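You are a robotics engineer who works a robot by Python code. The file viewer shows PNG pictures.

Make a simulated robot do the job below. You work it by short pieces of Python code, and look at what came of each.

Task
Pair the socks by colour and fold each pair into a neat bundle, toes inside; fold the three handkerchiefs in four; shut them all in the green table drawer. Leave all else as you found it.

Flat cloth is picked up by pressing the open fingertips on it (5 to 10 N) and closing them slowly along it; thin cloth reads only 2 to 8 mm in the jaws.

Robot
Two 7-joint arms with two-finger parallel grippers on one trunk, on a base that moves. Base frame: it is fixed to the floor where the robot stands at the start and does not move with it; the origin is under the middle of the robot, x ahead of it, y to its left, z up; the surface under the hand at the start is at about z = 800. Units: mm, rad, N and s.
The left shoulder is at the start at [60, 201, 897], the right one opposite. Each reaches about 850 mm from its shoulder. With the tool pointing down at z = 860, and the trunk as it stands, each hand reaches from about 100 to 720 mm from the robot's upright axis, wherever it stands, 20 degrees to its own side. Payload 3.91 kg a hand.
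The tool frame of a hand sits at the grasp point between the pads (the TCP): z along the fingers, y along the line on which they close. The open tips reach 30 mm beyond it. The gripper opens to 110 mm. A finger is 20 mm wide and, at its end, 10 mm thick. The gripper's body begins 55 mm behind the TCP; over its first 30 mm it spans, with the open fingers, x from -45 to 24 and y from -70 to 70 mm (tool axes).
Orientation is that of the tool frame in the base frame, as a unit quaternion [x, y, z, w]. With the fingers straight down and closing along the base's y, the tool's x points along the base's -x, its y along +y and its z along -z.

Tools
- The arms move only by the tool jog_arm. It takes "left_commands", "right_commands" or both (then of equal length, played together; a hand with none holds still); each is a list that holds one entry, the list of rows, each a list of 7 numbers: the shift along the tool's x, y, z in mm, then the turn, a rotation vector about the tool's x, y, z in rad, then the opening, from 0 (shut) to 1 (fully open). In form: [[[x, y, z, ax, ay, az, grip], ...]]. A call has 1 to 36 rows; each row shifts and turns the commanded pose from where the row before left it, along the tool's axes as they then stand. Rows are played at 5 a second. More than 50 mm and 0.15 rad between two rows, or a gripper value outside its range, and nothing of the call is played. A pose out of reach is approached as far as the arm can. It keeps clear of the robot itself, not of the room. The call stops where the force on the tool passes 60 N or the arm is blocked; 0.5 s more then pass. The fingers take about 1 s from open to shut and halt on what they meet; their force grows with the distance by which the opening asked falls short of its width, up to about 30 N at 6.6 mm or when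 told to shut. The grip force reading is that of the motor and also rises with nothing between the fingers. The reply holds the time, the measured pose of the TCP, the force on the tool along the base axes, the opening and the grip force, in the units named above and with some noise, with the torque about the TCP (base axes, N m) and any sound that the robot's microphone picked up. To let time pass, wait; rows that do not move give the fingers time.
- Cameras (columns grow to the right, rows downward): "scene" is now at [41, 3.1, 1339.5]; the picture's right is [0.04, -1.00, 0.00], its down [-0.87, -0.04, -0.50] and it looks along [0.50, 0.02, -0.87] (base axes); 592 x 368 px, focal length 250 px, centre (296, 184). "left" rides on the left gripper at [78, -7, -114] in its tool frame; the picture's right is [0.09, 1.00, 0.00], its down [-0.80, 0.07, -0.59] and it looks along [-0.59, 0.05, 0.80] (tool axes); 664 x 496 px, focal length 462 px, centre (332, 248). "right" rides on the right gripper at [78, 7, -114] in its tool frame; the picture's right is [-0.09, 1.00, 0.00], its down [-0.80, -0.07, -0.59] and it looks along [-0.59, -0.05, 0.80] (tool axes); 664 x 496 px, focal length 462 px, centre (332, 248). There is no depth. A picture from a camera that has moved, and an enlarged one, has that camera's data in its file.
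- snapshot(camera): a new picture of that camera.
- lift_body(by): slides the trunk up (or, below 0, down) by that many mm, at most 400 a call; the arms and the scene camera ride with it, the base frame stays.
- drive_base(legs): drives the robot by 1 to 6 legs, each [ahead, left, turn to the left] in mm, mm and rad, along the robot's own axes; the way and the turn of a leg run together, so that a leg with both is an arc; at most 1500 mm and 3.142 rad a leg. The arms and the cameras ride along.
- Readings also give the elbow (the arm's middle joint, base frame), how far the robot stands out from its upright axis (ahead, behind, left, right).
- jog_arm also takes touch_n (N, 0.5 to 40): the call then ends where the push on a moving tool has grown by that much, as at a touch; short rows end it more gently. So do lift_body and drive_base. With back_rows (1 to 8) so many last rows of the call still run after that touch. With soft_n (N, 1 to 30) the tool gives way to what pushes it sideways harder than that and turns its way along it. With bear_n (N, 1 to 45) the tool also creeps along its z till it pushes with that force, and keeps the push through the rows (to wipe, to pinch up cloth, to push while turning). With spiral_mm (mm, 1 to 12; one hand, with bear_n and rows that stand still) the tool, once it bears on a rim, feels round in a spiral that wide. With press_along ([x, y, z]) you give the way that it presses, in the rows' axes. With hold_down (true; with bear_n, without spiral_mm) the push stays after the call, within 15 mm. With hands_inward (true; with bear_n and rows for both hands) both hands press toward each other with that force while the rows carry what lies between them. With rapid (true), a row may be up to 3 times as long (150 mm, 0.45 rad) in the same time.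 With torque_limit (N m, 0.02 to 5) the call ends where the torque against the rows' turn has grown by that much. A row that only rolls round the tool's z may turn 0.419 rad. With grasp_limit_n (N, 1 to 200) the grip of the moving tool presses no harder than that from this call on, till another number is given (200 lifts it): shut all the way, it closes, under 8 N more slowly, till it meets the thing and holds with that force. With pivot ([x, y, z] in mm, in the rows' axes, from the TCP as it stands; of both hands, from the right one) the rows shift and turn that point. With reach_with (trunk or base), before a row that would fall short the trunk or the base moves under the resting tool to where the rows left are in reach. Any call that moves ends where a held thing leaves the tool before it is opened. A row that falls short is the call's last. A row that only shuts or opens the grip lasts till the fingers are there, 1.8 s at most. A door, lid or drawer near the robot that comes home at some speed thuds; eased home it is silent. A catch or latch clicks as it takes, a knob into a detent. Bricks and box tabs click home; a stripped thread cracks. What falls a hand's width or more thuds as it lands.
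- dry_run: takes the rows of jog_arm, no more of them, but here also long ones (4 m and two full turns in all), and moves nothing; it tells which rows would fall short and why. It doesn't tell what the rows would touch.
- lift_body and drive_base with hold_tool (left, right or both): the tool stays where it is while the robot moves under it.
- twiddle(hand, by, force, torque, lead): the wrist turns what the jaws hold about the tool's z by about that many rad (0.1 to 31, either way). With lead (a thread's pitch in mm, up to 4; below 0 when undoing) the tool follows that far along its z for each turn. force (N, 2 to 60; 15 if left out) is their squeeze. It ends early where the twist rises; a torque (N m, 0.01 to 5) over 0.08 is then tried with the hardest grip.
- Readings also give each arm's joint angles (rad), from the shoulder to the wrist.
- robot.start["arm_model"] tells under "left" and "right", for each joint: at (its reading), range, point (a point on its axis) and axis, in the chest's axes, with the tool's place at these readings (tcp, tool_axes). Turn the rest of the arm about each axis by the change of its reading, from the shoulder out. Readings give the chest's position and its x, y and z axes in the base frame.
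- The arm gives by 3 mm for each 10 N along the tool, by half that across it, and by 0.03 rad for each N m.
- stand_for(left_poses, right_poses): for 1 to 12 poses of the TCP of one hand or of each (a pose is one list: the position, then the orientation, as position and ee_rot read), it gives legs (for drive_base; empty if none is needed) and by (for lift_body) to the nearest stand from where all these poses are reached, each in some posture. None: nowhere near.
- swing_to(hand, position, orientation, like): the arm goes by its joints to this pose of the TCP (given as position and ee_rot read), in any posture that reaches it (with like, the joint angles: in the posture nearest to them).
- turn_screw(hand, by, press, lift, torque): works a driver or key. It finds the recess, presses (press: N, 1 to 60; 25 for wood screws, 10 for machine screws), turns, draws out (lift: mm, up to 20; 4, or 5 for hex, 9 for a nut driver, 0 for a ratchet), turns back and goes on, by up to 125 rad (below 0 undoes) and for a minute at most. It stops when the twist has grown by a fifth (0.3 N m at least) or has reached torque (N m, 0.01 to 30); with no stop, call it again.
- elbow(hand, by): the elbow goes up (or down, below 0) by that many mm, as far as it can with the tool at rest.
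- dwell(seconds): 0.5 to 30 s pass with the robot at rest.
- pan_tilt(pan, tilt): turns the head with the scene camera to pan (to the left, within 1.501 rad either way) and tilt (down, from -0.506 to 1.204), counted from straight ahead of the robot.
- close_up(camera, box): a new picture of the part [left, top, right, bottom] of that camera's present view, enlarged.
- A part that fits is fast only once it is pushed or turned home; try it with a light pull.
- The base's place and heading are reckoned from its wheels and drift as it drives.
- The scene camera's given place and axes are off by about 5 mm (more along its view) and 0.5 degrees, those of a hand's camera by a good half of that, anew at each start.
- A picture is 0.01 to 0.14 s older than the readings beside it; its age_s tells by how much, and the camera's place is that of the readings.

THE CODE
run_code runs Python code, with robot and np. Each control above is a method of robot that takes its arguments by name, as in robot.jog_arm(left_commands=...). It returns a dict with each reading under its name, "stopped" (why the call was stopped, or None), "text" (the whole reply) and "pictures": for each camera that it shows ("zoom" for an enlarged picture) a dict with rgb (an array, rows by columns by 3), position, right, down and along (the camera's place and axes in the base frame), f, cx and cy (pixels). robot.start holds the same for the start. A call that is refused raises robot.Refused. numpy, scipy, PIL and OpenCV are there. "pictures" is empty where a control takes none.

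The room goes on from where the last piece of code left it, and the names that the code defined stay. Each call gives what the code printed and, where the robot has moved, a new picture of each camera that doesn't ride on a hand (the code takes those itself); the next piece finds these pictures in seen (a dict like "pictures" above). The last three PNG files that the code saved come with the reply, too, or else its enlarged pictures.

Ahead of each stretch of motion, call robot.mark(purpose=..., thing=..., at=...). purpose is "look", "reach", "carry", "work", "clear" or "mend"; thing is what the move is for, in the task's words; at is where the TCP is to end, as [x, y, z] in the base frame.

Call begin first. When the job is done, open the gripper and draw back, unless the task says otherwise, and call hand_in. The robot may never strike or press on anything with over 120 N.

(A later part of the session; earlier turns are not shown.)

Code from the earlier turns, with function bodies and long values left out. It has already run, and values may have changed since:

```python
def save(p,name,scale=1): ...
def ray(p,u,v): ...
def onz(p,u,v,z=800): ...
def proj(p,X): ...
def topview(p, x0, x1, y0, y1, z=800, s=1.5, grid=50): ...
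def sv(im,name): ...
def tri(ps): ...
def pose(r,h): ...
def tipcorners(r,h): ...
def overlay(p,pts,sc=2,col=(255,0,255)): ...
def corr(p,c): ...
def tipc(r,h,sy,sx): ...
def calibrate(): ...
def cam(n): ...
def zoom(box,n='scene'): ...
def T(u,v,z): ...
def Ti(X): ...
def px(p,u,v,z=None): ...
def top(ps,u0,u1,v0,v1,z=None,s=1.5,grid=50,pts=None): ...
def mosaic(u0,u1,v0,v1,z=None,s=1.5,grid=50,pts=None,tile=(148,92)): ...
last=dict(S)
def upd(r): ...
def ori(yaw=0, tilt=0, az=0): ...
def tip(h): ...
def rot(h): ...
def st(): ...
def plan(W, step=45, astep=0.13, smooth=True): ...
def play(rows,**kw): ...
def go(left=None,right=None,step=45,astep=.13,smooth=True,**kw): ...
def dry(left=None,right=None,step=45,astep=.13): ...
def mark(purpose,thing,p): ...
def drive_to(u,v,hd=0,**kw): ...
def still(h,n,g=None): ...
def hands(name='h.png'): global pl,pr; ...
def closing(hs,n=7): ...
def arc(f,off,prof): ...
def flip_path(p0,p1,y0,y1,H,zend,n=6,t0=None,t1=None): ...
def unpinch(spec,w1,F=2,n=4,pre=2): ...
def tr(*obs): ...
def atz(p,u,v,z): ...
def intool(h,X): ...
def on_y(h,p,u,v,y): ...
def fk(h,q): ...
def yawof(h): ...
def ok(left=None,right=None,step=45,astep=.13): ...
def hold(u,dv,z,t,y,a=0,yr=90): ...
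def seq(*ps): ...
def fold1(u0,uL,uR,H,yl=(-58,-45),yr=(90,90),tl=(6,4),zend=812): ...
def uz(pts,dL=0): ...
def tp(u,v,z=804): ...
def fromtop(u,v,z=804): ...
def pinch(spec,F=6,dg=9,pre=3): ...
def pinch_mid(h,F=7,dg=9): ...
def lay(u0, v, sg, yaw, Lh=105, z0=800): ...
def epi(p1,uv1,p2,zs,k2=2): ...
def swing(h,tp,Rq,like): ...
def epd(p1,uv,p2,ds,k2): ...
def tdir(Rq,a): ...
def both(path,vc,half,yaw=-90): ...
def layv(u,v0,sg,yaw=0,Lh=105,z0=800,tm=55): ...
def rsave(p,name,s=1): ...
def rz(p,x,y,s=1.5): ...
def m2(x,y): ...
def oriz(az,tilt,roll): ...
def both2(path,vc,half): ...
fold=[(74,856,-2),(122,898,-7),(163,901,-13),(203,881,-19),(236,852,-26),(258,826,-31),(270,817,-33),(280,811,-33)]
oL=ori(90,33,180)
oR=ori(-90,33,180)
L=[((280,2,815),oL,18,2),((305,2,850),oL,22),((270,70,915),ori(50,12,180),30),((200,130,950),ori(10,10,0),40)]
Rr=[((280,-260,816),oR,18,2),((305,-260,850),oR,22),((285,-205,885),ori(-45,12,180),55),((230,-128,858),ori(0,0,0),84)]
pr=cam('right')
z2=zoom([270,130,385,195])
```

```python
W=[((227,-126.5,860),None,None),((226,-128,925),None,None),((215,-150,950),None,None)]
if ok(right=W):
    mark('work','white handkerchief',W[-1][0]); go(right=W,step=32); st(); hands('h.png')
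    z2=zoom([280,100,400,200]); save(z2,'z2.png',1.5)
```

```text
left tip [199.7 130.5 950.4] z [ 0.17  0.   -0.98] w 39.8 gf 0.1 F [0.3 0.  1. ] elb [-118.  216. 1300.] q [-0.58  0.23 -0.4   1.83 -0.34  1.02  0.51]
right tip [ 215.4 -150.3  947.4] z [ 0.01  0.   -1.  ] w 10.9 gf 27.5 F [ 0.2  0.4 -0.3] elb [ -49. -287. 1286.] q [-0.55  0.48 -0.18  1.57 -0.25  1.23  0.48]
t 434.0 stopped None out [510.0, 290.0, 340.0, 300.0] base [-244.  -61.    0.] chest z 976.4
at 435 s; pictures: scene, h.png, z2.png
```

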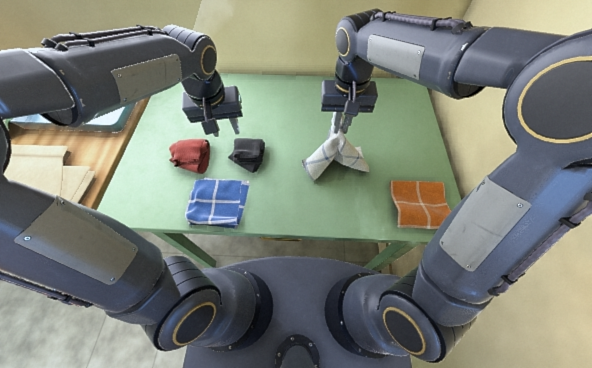

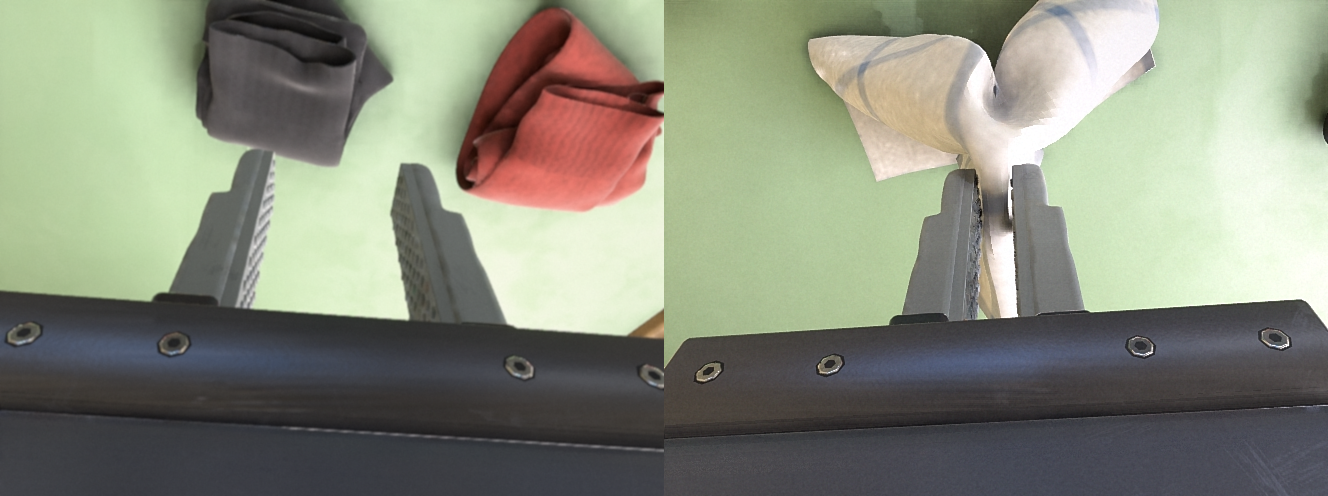

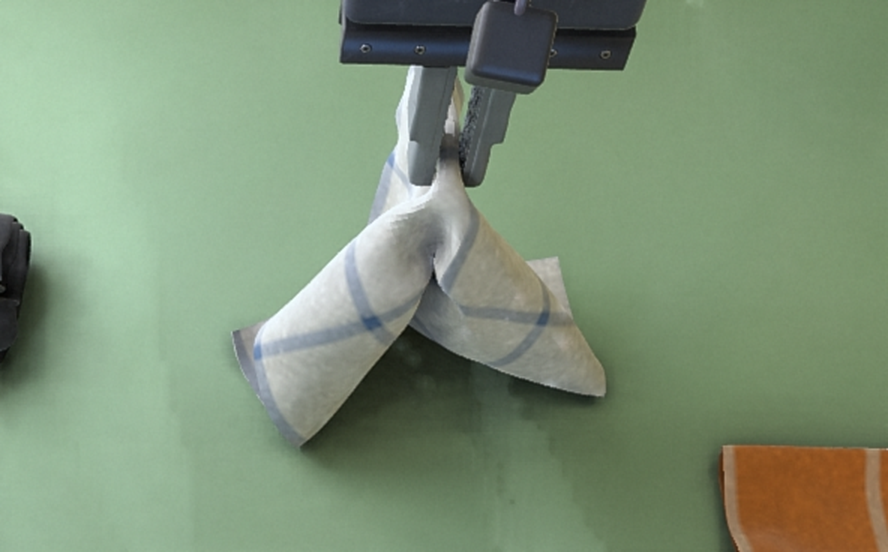

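```python
zr=zoom([120,0,520,300],'right'); save(zr,'zr.png',1.4); z2=zoom([290,115,380,190]); save(z2,'z2.png',1.5)
```

```text
at 435 s; pictures: zr.png, z2.png
```

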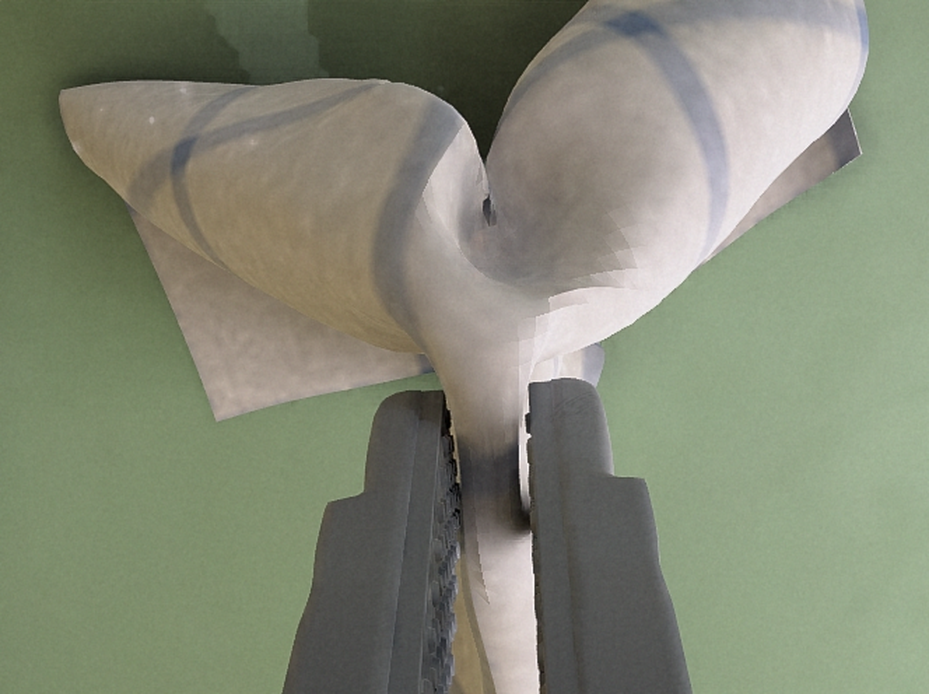

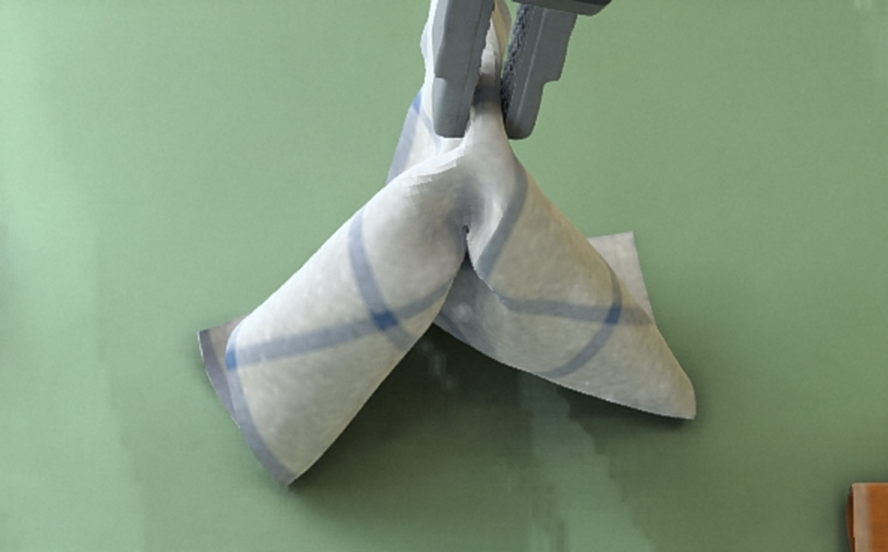

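```python
for nm,a,b in [('cornerR',(632,233),(217,420)),('cornerL',(198,332),(861,153)),('tipR',(695,415),(61,92)),('crossR',(613,314),(183,152)),('crossL',(385,320),(632,25)),('kink',(466,232),(489,212))]:
    print(nm,tr((z2,a[0]/1.5,a[1]/1.5),(zr,b[0]/1.4,b[1]/1.4)))
pl=cam('left'); save(pl,'pl.png')
```

```text
cornerR (array([ 281.7, -238.9,  802.5]), [array([-0.1,  0. ]), array([-0.1,  0.1])])
cornerL (array([219.4, -56.4, 810.4]), [array([0.8, 0.8]), array([1.6, 1.3])])
tipR (array([ 186.7, -252.8,  808.8]), [array([-0.6,  0.2]), array([-1.1,  0.3])])
crossR (array([ 187.1, -206.8,  875.1]), [array([ 0.1, -0. ]), array([ 0.2, -0. ])])
crossL (array([ 170.4, -122. ,  891. ]), [array([0.8, 0.4]), array([2. , 0.8])])
kink (array([ 191. , -148. ,  915.8]), [array([0.7, 0.2]), array([1.7, 0.4])])
at 435 s; pictures: pl.png
```

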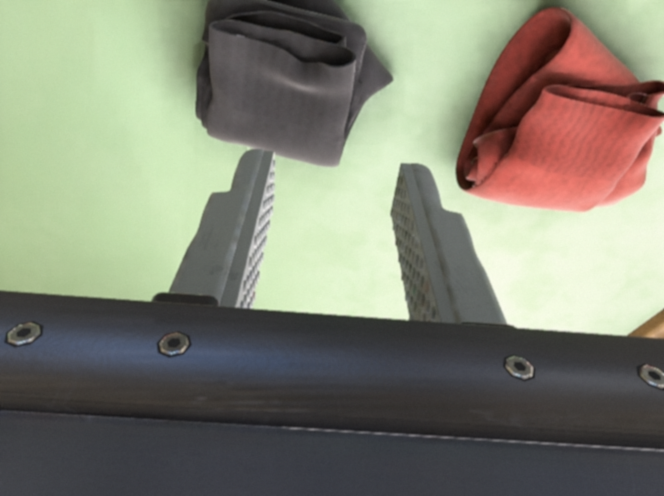

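```python
Rr=[((250,-160,1010),ori(35,5,0),None),((290,-170,1035),ori(90,10,0),None)]
L=[((245,60,965),ori(50,35,-70),40),((288,-25,950),oriz(-85,75,0),40)]
if ok(left=L,right=Rr):
    mark('mend','white handkerchief',Rr[-1][0]); go(left=L,right=Rr); st()
```

```text
left tip [287.9 -25.1 950. ] z [ 0.08 -0.96 -0.26] w 39.8 gf 0.0 F [-0.4  0.7 -0.9] elb [  36.  227. 1220.] q [-0.02  0.7  -0.17  1.6   1.18  1.25  0.87]
right tip [ 290.7 -169.7 1033.9] z [ 0.17 -0.   -0.99] w 2.0 gf 30.3 F [ 0.5  0.2 -0.5] elb [ -31. -311. 1274.] q [-0.35  0.5   0.1   1.25 -0.44  1.39 -1.1 ]
t 439.7 stopped None out [580.0, 290.0, 350.0, 330.0] base [-244.  -61.    0.] chest z 976.5
at 440 s; pictures: scene
```

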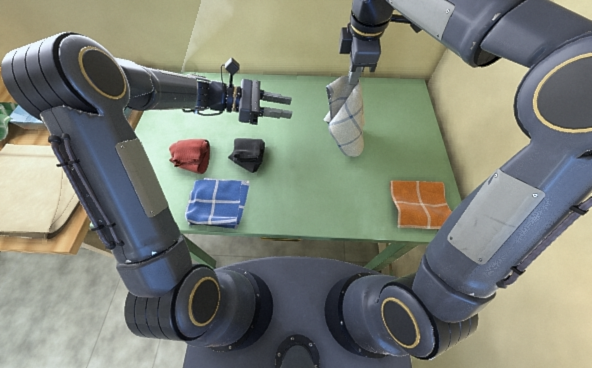

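```python
hands('h.png'); z2=zoom([280,60,400,170]); save(z2,'z2.png',1.5); zl=zoom([200,0,480,230],'left'); save(zl,'zl.png',1.3)
```

```text
at 441 s; pictures: h.png, z2.png, zl.png
```

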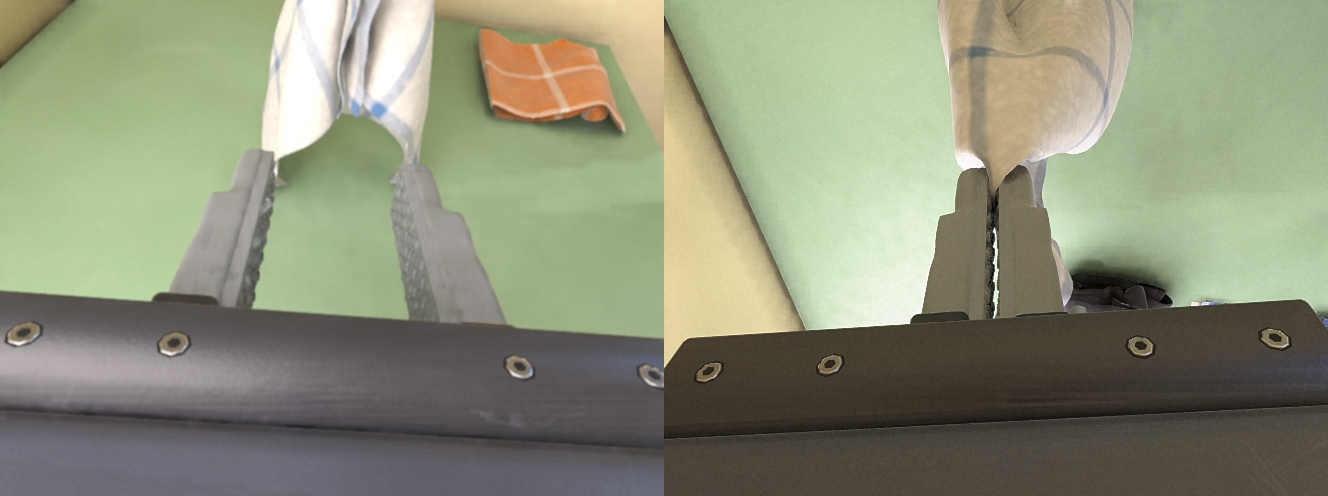

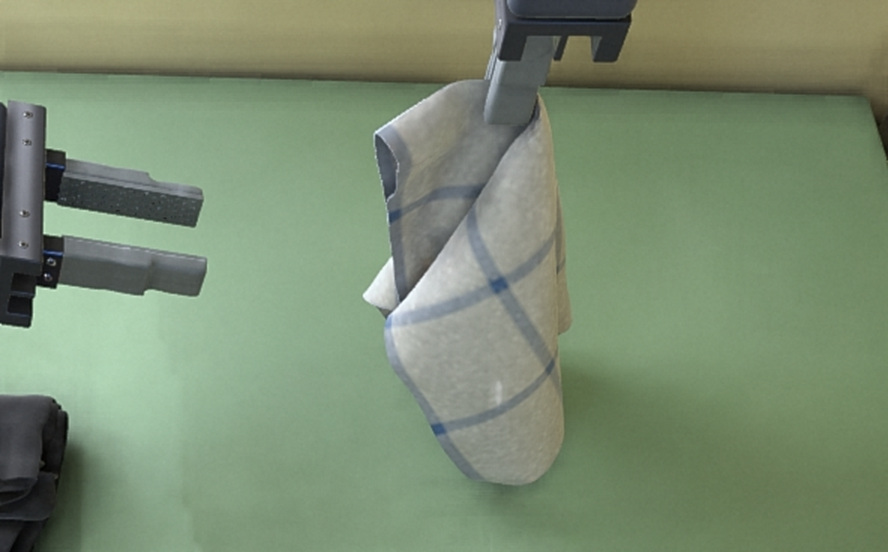

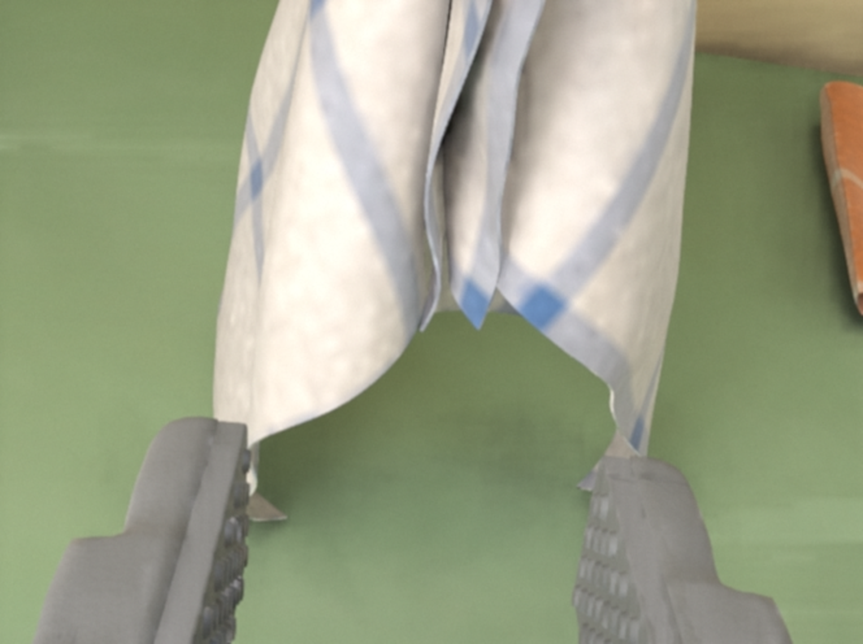

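```python
zl0=zl; z20=z2
print(tr((z2,388/1.5,322/1.5),(zl,541/1.3,305/1.3)), tr((z2,437/1.5,430/1.5),(zl,638/1.3,435/1.3)))
L=[((287,-75,990),oriz(-86,75,0),24,3)]
if ok(left=L):
    mark('mend','white handkerchief',L[-1][0]); go(left=L); st(); hands('h.png')
    z2=zoom([305,65,375,135]); save(z2,'z2.png',1.5); zl=zoom([200,20,500,310],'left'); save(zl,'zl.png',1.4)
```

```text
(array([ 269.8, -127.2,  912.3]), [array([-0.1,  0.1]), array([-0.2, -0.4])]) (array([ 239. , -159.9,  858.8]), [array([-0.1,  0.1]), array([-0.2, -0.4])])
left tip [286.6 -75.9 990.5] z [ 0.07 -0.96 -0.26] w 23.8 gf 0.1 F [-0.3  0.5 -0.3] elb [  22.  204. 1238.] q [-0.15  0.66 -0.16  1.59  1.21  1.18  0.99]
right tip [ 290.8 -169.8 1033.9] z [ 0.17 -0.   -0.99] w 2.0 gf 29.5 F [ 0.4  0.3 -0.5] elb [ -31. -311. 1274.] q [-0.35  0.5   0.1   1.25 -0.44  1.4  -1.1 ]
t 441.9 stopped None out [580.0, 290.0, 320.0, 330.0] base [-244.  -61.    0.] chest z 976.2
at 442 s; pictures: scene, h.png, z2.png, zl.png
```

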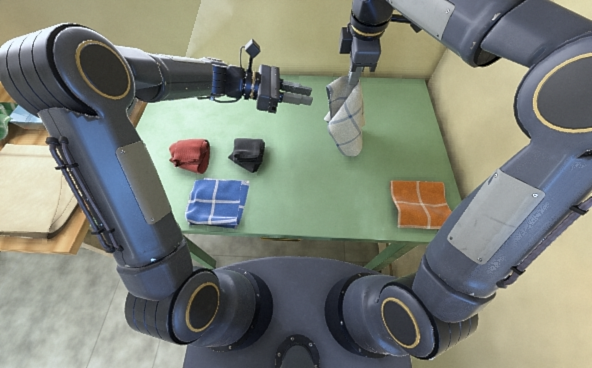

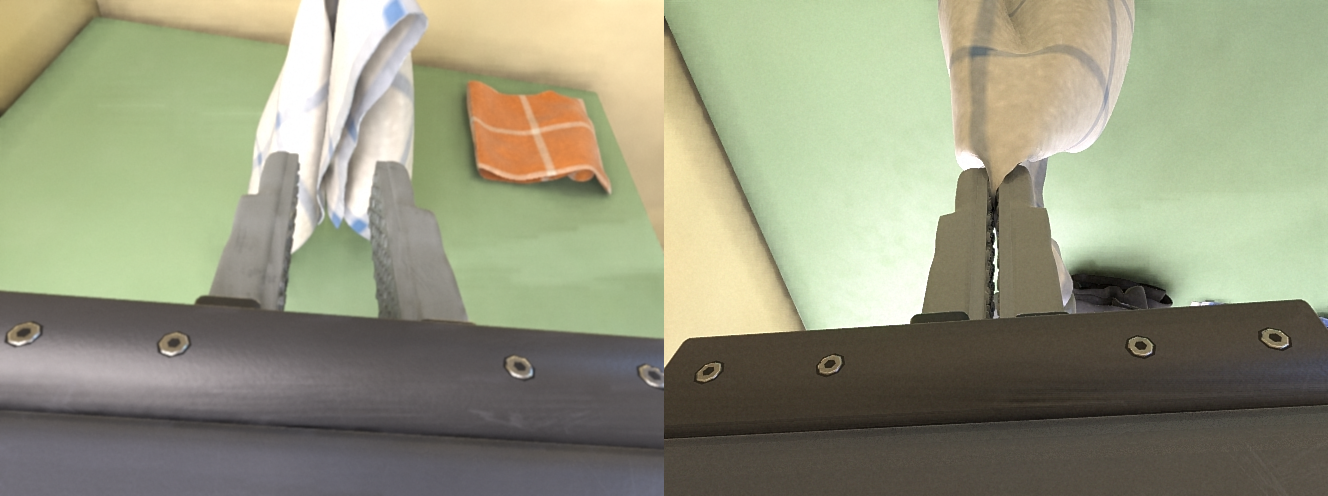

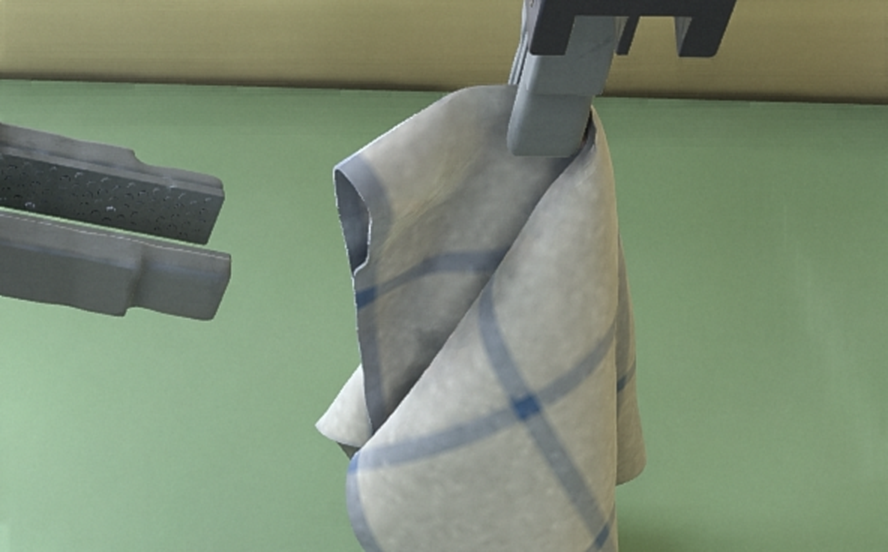

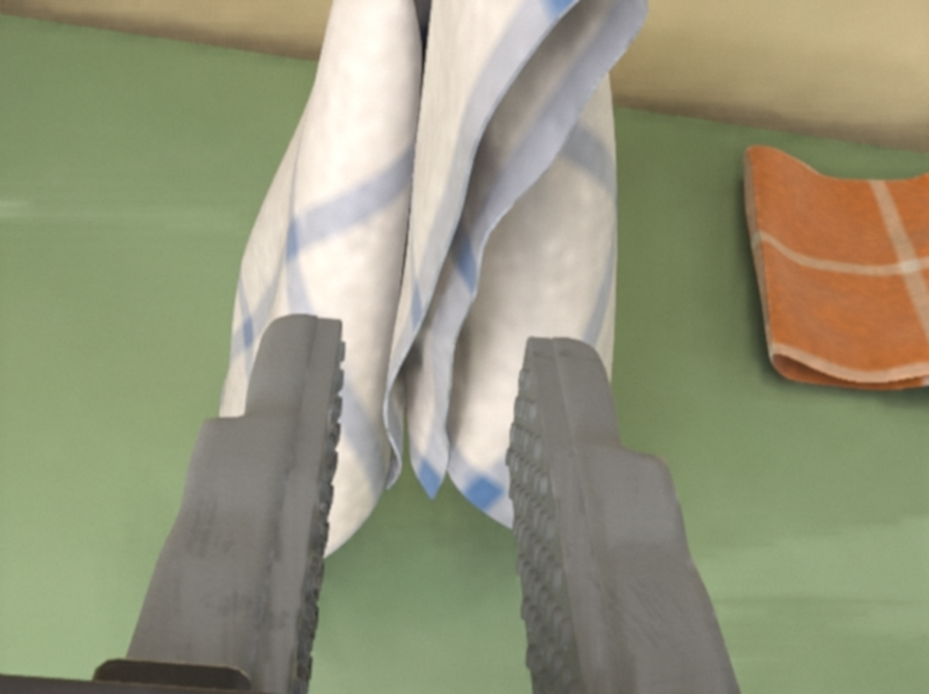

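```python
print('near corner',tr((zl0,480/1.3,328/1.3),(zl,433/1.4,498/1.4)))
print('far corner',tr((zl0,423/1.3,330/1.3),(zl,389/1.4,489/1.4)))
print('near flap cross',tr((zl0,541/1.3,305/1.3),(zl,484/1.4,492/1.4)))
print('near mid',tr((z2,358/1.5,298/1.5),(zl,474/1.4,285/1.4)))
print('far mid',tr((zl0,478/1.3,35/1.3),(zl,421/1.4,315/1.4)))
print('top',tr((z2,336/1.5,172/1.5),(pl,405,8)))
for uv in [(450,400),(447,470),(495,228),(545,168)]:
    print(uv,[(tuple(map(int,a)),tuple(map(int,b))) for a,b in epd(zl,(uv[0]/1.4,uv[1]/1.4),z2,np.arange(190,270,10),1.5)])
```

```text
near corner (array([ 281.1, -133.6,  900.8]), [array([-2.3, -0.3]), array([1.8, 0.3])])
far corner (array([ 292.3, -141.6,  892.8]), [array([-0.8, -0.1]), array([0.6, 0.1])])
near flap cross (array([ 270.2, -127.7,  911.9]), [array([-2. , -0.2]), array([1.6, 0.2])])
near mid (array([ 280.9, -120.5,  975.3]), [array([-1.7,  2.5]), array([-2.3, -5.3])])
far mid (array([ 288.4, -126.4,  960.7]), [array([-2.5, -0.4]), array([2. , 0.3])])
top (array([ 271. , -108.2, 1033.9]), [array([ 0.6, -1.3]), array([0.8, 2. ])])
(450, 400) [((282, -100, 965), (289, 323)), ((282, -107, 958), (309, 340)), ((281, -114, 951), (329, 356)), ((281, -122, 944), (348, 373)), ((281, -129, 937), (368, 389)), ((281, -136, 931), (387, 404)), ((281, -143, 924), (405, 420)), ((281, -150, 917), (423, 435))]
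(447, 470) [((281, -92, 957), (261, 344)), ((281, -98, 950), (280, 361)), ((280, -105, 942), (298, 379)), ((280, -112, 935), (316, 396)), ((280, -119, 927), (334, 412)), ((280, -125, 920), (352, 429)), ((279, -132, 913), (369, 445)), ((279, -139, 905), (386, 461))]
(495, 228) [((278, -118, 988), (353, 278)), ((278, -127, 982), (377, 293)), ((278, -135, 976), (401, 309)), ((277, -143, 970), (424, 324)), ((277, -151, 965), (447, 338)), ((277, -159, 959), (469, 353)), ((276, -167, 953), (491, 367)), ((276, -176, 947), (513, 382))]
(545, 168) [((272, -124, 996), (375, 271)), ((271, -132, 991), (400, 287)), ((270, -141, 986), (425, 302)), ((270, -149, 980), (450, 317)), ((269, -158, 975), (474, 332)), ((268, -166, 970), (498, 347)), ((267, -175, 965), (522, 361)), ((267, -183, 959), (545, 375))]
at 442 s; pictures: none, as the robot has not moved
```

```python
Rq=oriz(-80,78,0); g=np.array([282.0,-141,941]); zt=tdir(Rq,[0,0,1])
L=[(g-zt*24,Rq,9,4)]
if ok(left=L):
    mark('mend','white handkerchief',g); go(left=L); st()
    z2=zoom([305,75,375,145]); save(z2,'z2.png',1.5); zl=zoom([250,40,430,240],'left'); save(zl,'zl.png',1.5)
```

```text
left tip [ 279.  -117.6  944.8] z [ 0.17 -0.96 -0.21] w 9.5 gf 0.1 F [-0.3  0.4 -0.3] elb [  43.  197. 1222.] q [-0.14  0.74 -0.08  1.73  1.44  1.02  0.73]
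right tip [ 290.9 -170.  1033.9] z [ 0.17 -0.   -0.99] w 2.0 gf 30.1 F [ 0.5  0.1 -0.6] elb [ -31. -311. 1274.] q [-0.35  0.5   0.1   1.25 -0.44  1.4  -1.1 ]
t 443.2 stopped None out [580.0, 290.0, 320.0, 330.0] base [-244.  -61.    0.] chest z 976.2
at 443 s; pictures: scene, z2.png, zl.png
```

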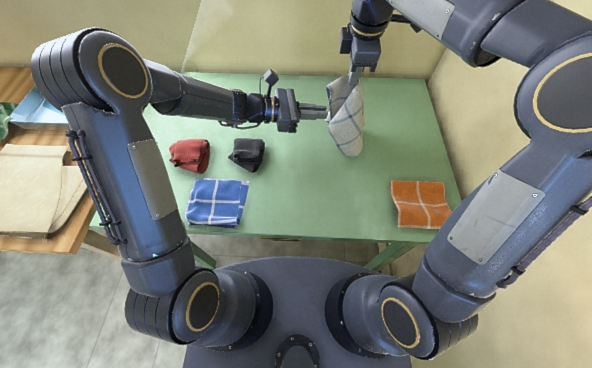

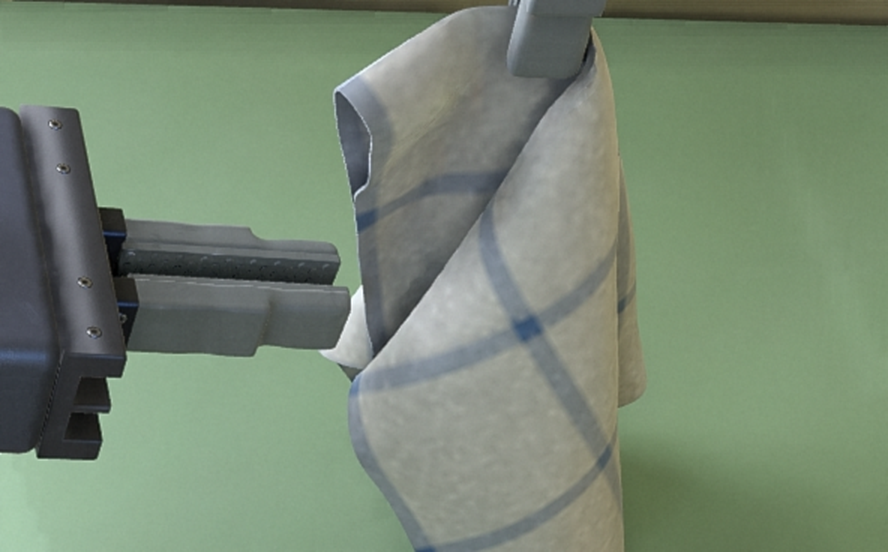

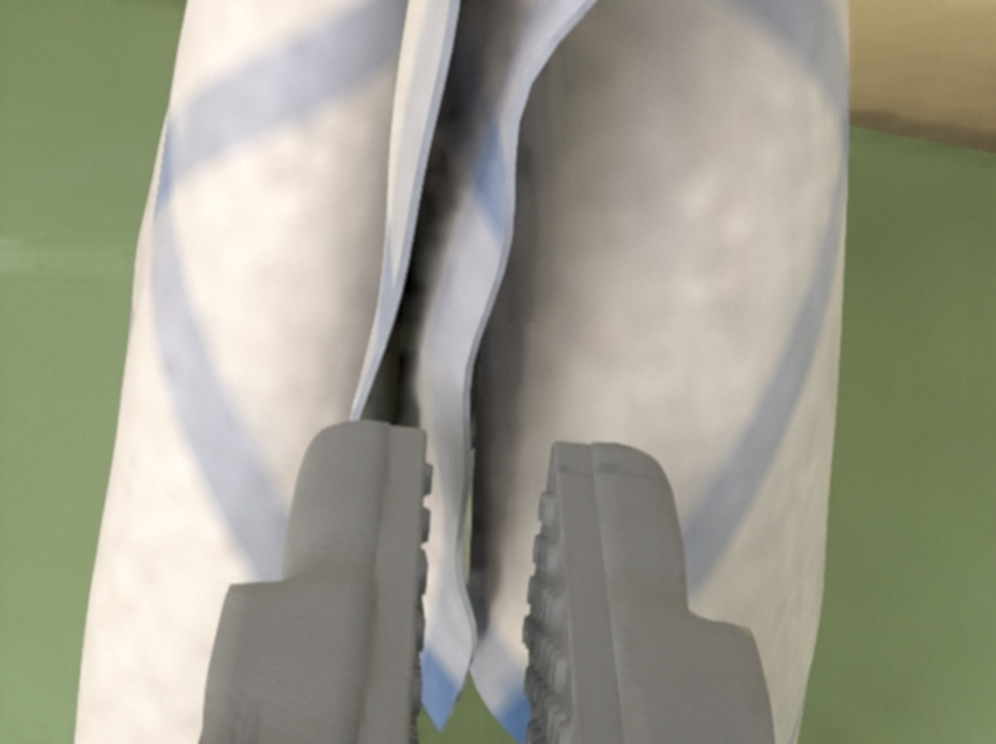

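```python
Rq=rot('left'); t0=tip('left')
L=[(t0+tdir(Rq,[-3,1.5,6]),Rq,None,1),(t0+tdir(Rq,[-5,1.2,24]),Rq,None,3)]
go(left=L); st()
z2=zoom([305,75,375,145]); save(z2,'z2.png',1.5); zl=zoom([250,40,430,240],'left'); save(zl,'zl.png',1.5)
```

```text
left tip [ 280.7 -140.2  935.8] z [ 0.17 -0.96 -0.21] w 8.5 gf 0.0 F [-0.3  0.4 -0.3] elb [  53.  187. 1215.] q [-0.17  0.78 -0.05  1.72  1.48  0.97  0.69]
right tip [ 290.7 -170.  1033.9] z [ 0.17 -0.   -0.99] w 2.0 gf 30.4 F [ 0.3  0.1 -0.6] elb [ -31. -311. 1274.] q [-0.35  0.5   0.1   1.25 -0.44  1.4  -1.1 ]
t 445.2 stopped None out [570.0, 290.0, 310.0, 330.0] base [-244.  -61.    0.] chest z 976.2
at 446 s; pictures: scene, z2.png, zl.png
```

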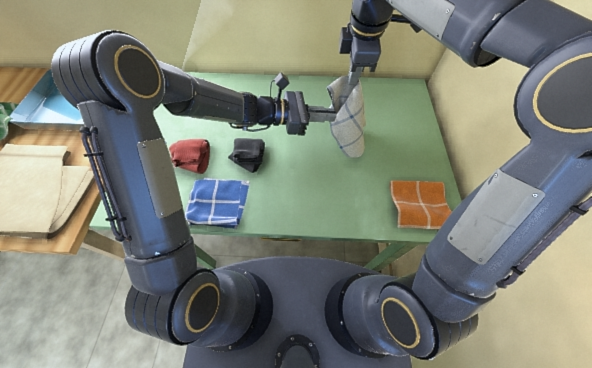

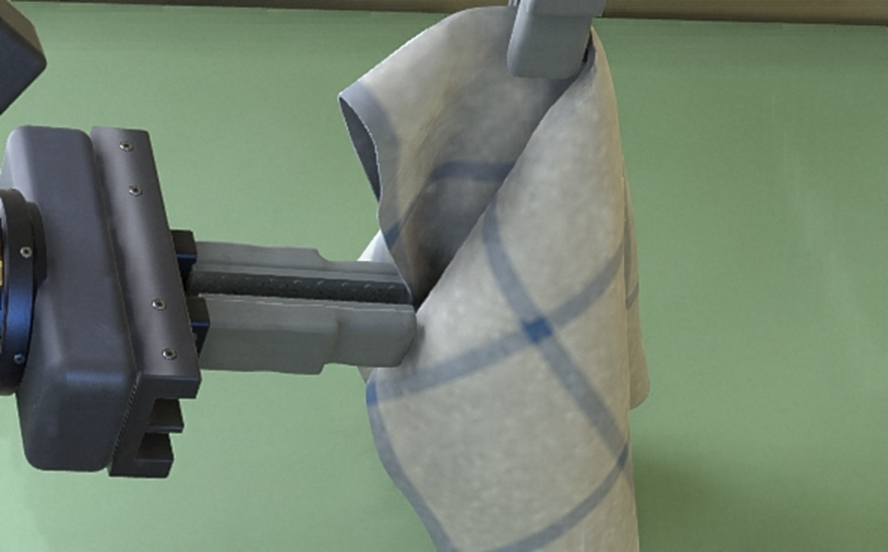

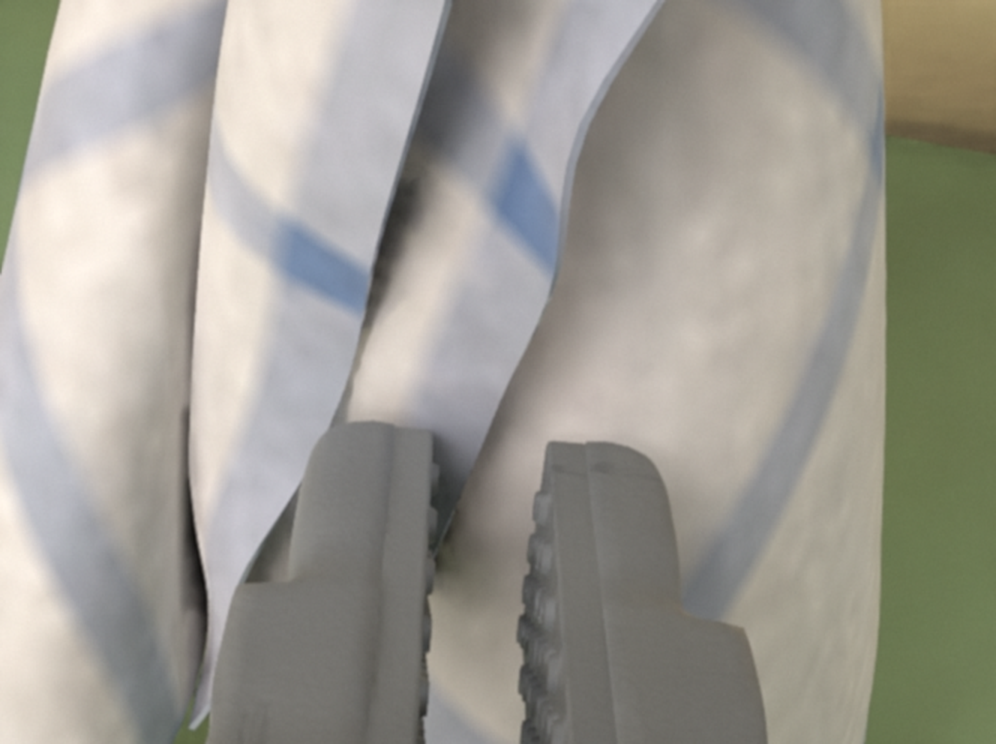

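```python
L=[(tip('left')+tdir(rot('left'),[0,0,-45]),None,20),((255,-85,975),oriz(-88,84,0),40)]
Rr=[((288,-171,1045),None,None),((280,-170,1200),ori(90,16,0),None)]
if ok(left=L,right=Rr):
    mark('mend','white handkerchief',L[-1][0]); go(left=L,right=Rr,step=30); st()
```

```text
left tip [255.3 -84.7 974.9] z [ 0.04 -0.99 -0.11] w 39.7 gf 0.0 F [-0.3  0.3 -0.5] elb [  37.  220. 1222.] q [-0.05  0.7  -0.07  1.71  1.32  1.24  0.78]
right tip [ 279.5 -170.4 1200.7] z [ 0.27  0.01 -0.96] w 2.0 gf 30.0 F [ 0.5  0.1 -0.8] elb [ -36. -288. 1279.] q [-0.49  0.52  0.12  0.73 -0.51  1.81 -1.18]
t 447.7 stopped None out [550.0, 290.0, 340.0, 310.0] base [-244.  -61.    0.] chest z 976.2
at 448 s; pictures: scene
```

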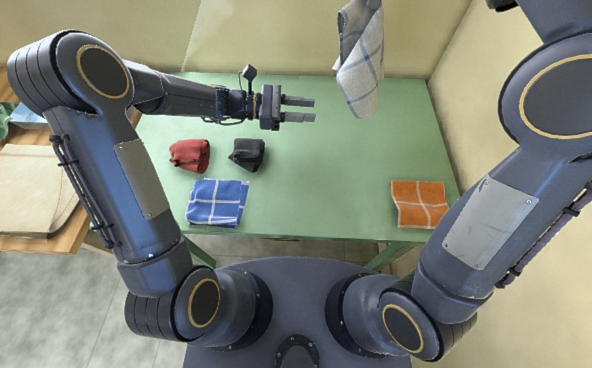

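```python
hands('h.png'); z2=zoom([280,30,410,160]); save(z2,'z2.png',1.5); zl=zoom([150,0,550,300],'left'); save(zl,'zl.png',1.3)
```

```text
at 449 s; pictures: h.png, z2.png, zl.png
```

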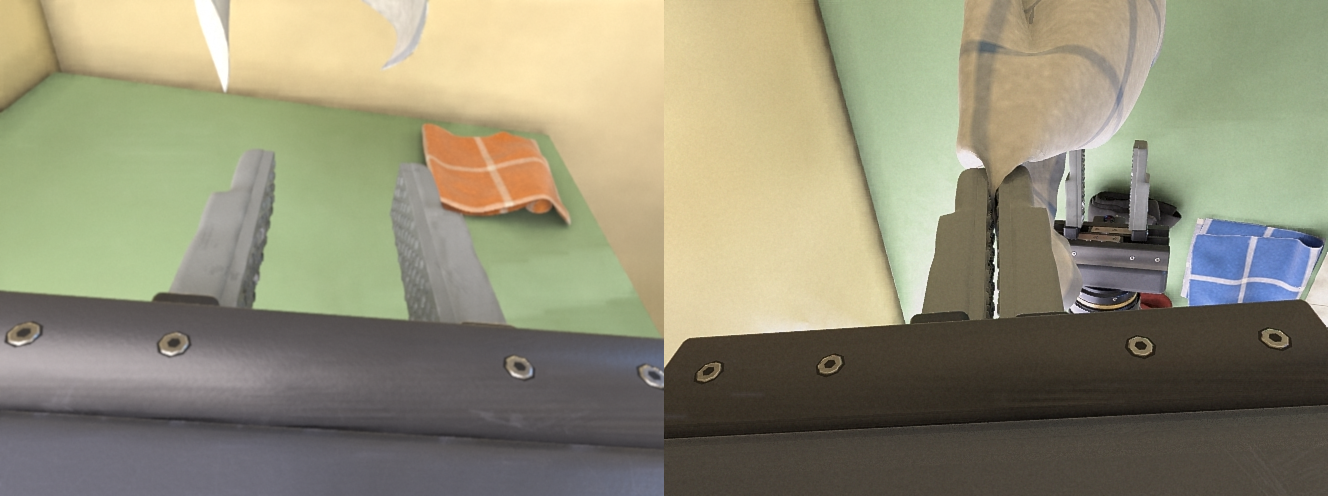

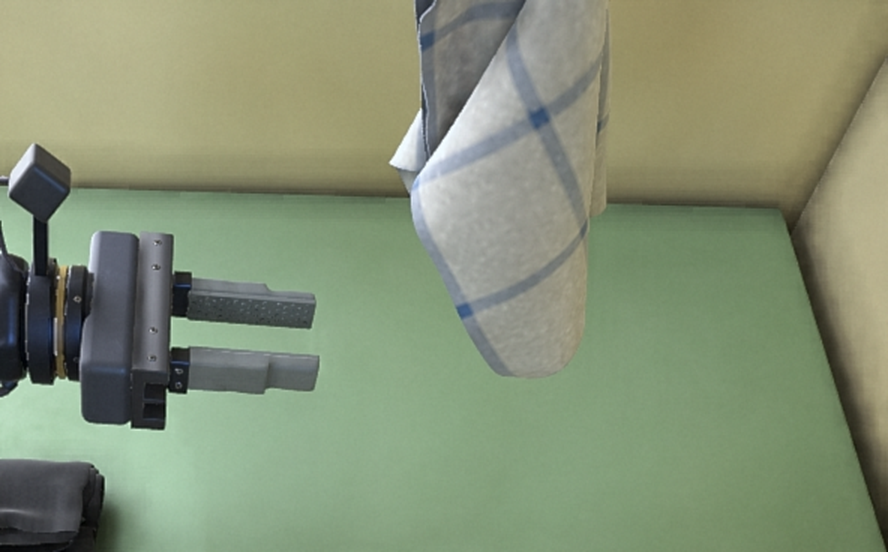

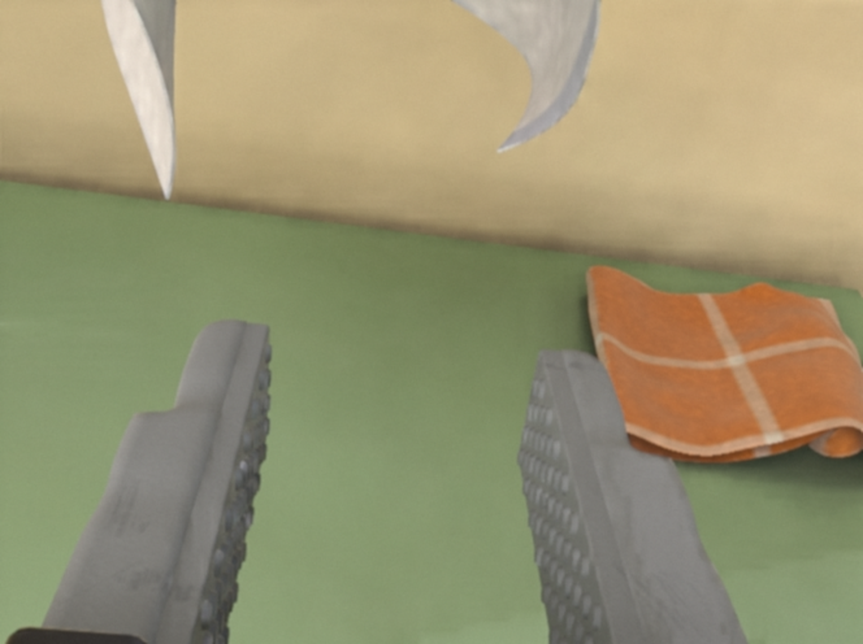

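```python
zl0=zl
L=[((312,-115,990),oriz(-86,86,0),36,3)]
if ok(left=L):
    mark('mend','white handkerchief',L[-1][0]); go(left=L); st()
    zl=zoom([170,0,520,260],'left'); save(zl,'zl.png',1.4); z2=zoom([310,50,400,140]); save(z2,'z2.png',1.5)
```

```text
left tip [ 311.5 -114.9  990. ] z [ 0.07 -1.   -0.07] w 36.7 gf 0.1 F [-0.3  0.4 -0.4] elb [  63.  197. 1202.] q [-0.1   0.82 -0.06  1.49  1.38  1.22  0.87]
right tip [ 279.8 -170.4 1200.7] z [ 0.27  0.01 -0.96] w 2.0 gf 29.9 F [ 0.3  0.1 -0.6] elb [ -36. -287. 1279.] q [-0.49  0.52  0.12  0.73 -0.51  1.81 -1.18]
t 450.2 stopped None out [600.0, 290.0, 320.0, 310.0] base [-244.  -61.    0.] chest z 975.7
at 450 s; pictures: scene, zl.png, z2.png
```

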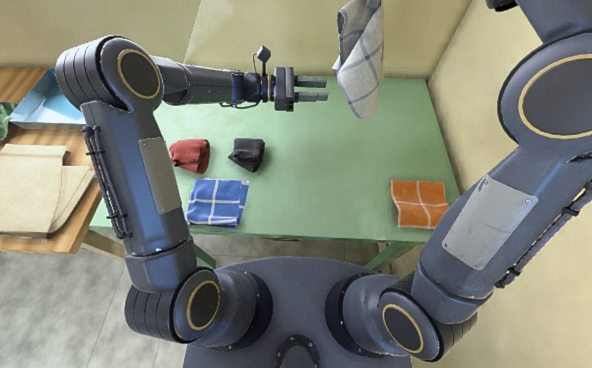

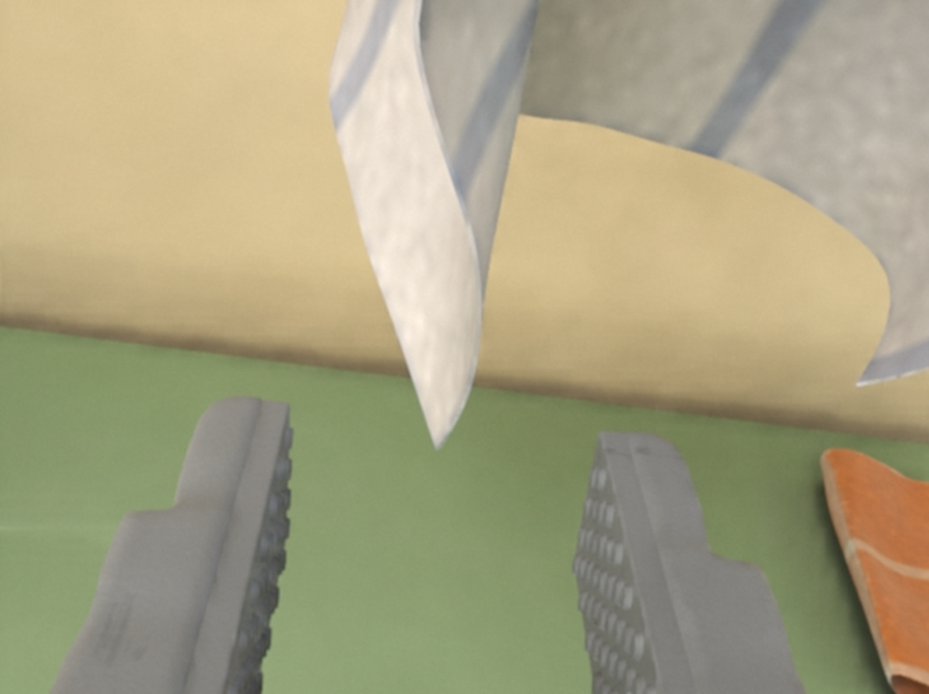

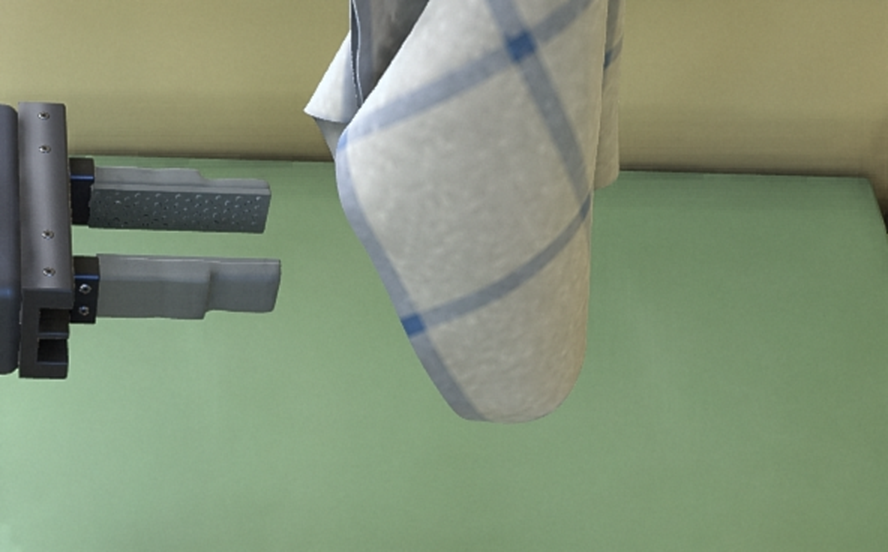

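```python
C,res=tr((zl0,168/1.3,197/1.3),(zl,438/1.4,448/1.4)); print(C,res, tr((zl0,498/1.3,152/1.3),(zl,858/1.4,385/1.4)))
def on_sphere(p,x,y,C,r):
    o,d=ray(p,x,y); d=d/np.linalg.norm(d); c=T(*C); b=d@(c-o); disc=b*b-(np.linalg.norm(c-o)**2-r*r)
    return [Ti(o+d*(b+s*np.sqrt(max(disc,0)))).round(1) for s in(-1,1)]
print('side',on_sphere(zl,463/1.4,195/1.4,C,69),on_sphere(zl,483/1.4,300/1.4,C,38))
print('bottom',on_sphere(zl,335/1.4,118/1.4,C,69))
for X in on_sphere(zl,463/1.4,195/1.4,C,69)+on_sphere(zl,335/1.4,118/1.4,C,69): print(X,(proj(zl0,T(*X))*1.3).round(),(proj(z2,T(*X))*1.5).round())
```

```text
[ 312.  -180.7  956.4] [array([-0.4,  0.7]), array([ 0.5, -0.8])] (array([ 234.7, -199.8,  968.6]), [array([-0.2,  0.3]), array([ 0.2, -0.4])])
side [array([ 311.5, -144.7, 1015.2]), array([ 313.4, -245.7,  979.5])] [array([ 307.2, -167. ,  991.5]), array([ 306.8, -215.8,  970. ])]
bottom [array([ 330.2, -158. , 1019. ]), array([ 339.1, -229.3,  997.2])]
[ 311.5 -144.7 1015.2] [104. -44.] [353. 195.]
[ 313.4 -245.7  979.5] [210.  13.] [582. 269.]
[ 330.2 -158.  1019. ] [ 16. -99.] [385. 156.]
[ 339.1 -229.3  997.2] [ 90. -59.] [546. 191.]
at 450 s; pictures: none, as the robot has not moved
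```

```python
Rq=oriz(-70,102,0); g=np.array([314.5,-186,972.5]); zt=tdir(Rq,[0,0,1])
L=[(g-zt*42,Rq,28),(g,Rq,28,3)]
if ok(left=L):
    mark('mend','white handkerchief',g); go(left=L); st()
    zl=zoom([230,40,450,270],'left'); save(zl,'zl.png',1.4); z2=zoom([310,50,400,140]); save(z2,'z2.png',1.5)
```

```text
left tip [ 315.2 -185.9  972.3] z [ 0.34 -0.92  0.2 ] w 29.8 gf 0.1 F [-0.9  0.6 -0.6] elb [  98.  182. 1162.] q [-0.09  0.98  0.16  1.68  1.95  1.11  0.27]
right tip [ 280.  -170.5 1200.6] z [ 0.27  0.01 -0.96] w 2.0 gf 29.9 F [ 0.3 -0.1 -0.6] elb [ -36. -287. 1279.] q [-0.49  0.52  0.12  0.73 -0.51  1.81 -1.18]
t 452.1 stopped None out [580.0, 290.0, 310.0, 310.0] base [-244.  -61.    0.] chest z 975.7
at 452 s; pictures: scene, zl.png, z2.png
```

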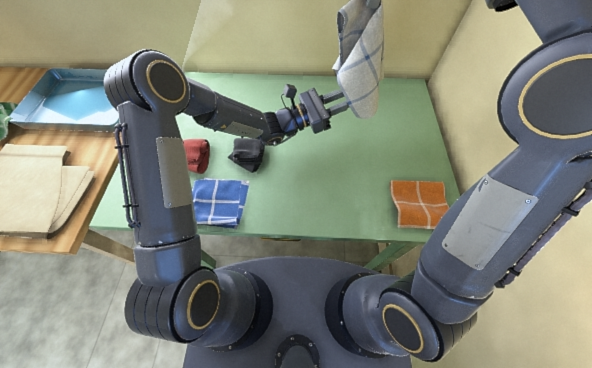

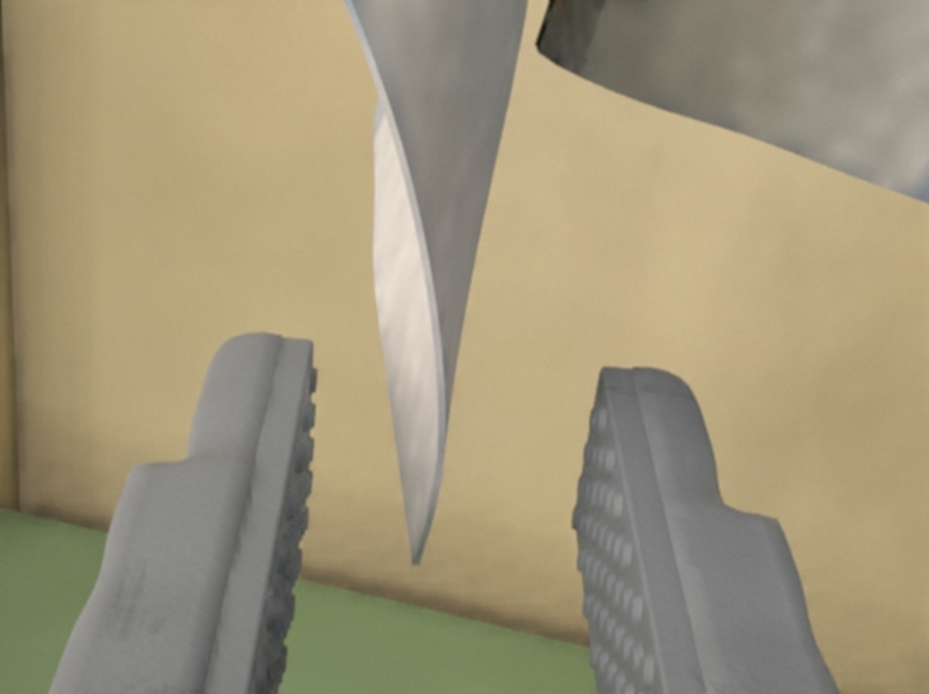

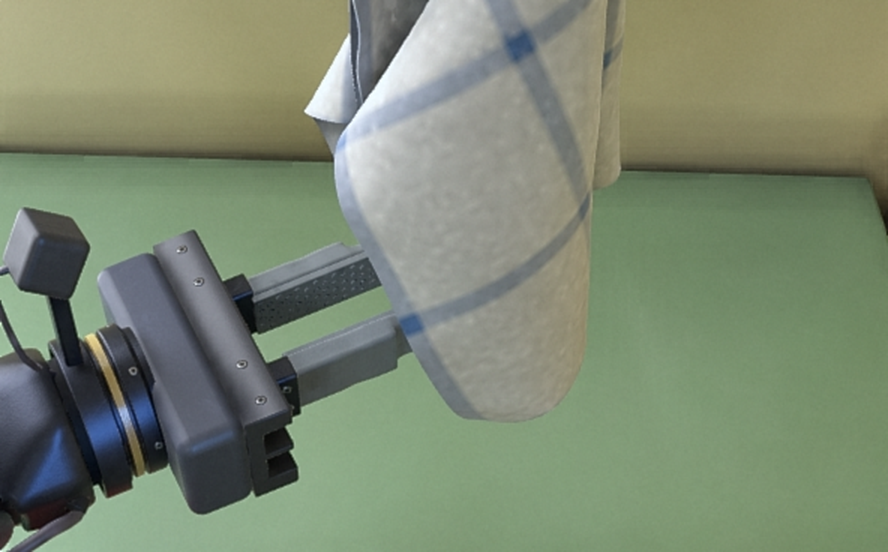

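```python
go(left=[(None,None,14,2),(None,None,0,2),(None,None,0,1)]); print(last['left_grip_width'])
L=[((300,-70,1030),oriz(-80,60,0),None),((290,-10,1120),ori(92,22,-30),None),((285,-15,1180),ori(90,24,35),None),(None,None,None,2),(None,None,None)]
Rr=[((285,-200,1160),ori(90,18,30),None),((290,-205,1080),ori(90,35,70),None),((290,-135,1015),ori(90,60,85),None),(None,None,24),((292,-185,960),ori(90,75,86),40)]
if last['left_grip_width']>1.0 and ok(left=L,right=Rr):
    mark('mend','white handkerchief',L[2][0]); go(left=L,right=Rr); st()
```

```text
1.8
left tip [ 284.9  -15.  1179.3] z [ 0.33  0.24 -0.91] w 1.8 gf 29.9 F [0.2 0.  0.7] elb [ -56.   59. 1279.] q [-0.96  0.71 -0.62  0.73 -0.3   1.73  1.94]
right tip [ 292.8 -185.4  959.3] z [ 0.06  0.96 -0.26] w 39.8 gf 0.1 F [-0.9 -2.3 -2.4] elb [   9. -452. 1179.] q [ 0.52  0.72  0.4   1.46  0.74  1.25 -2.12]
t 459.5 stopped None out [590.0, 290.0, 300.0, 460.0] base [-244.  -61.    0.] chest z 976.7
at 460 s; pictures: scene
```

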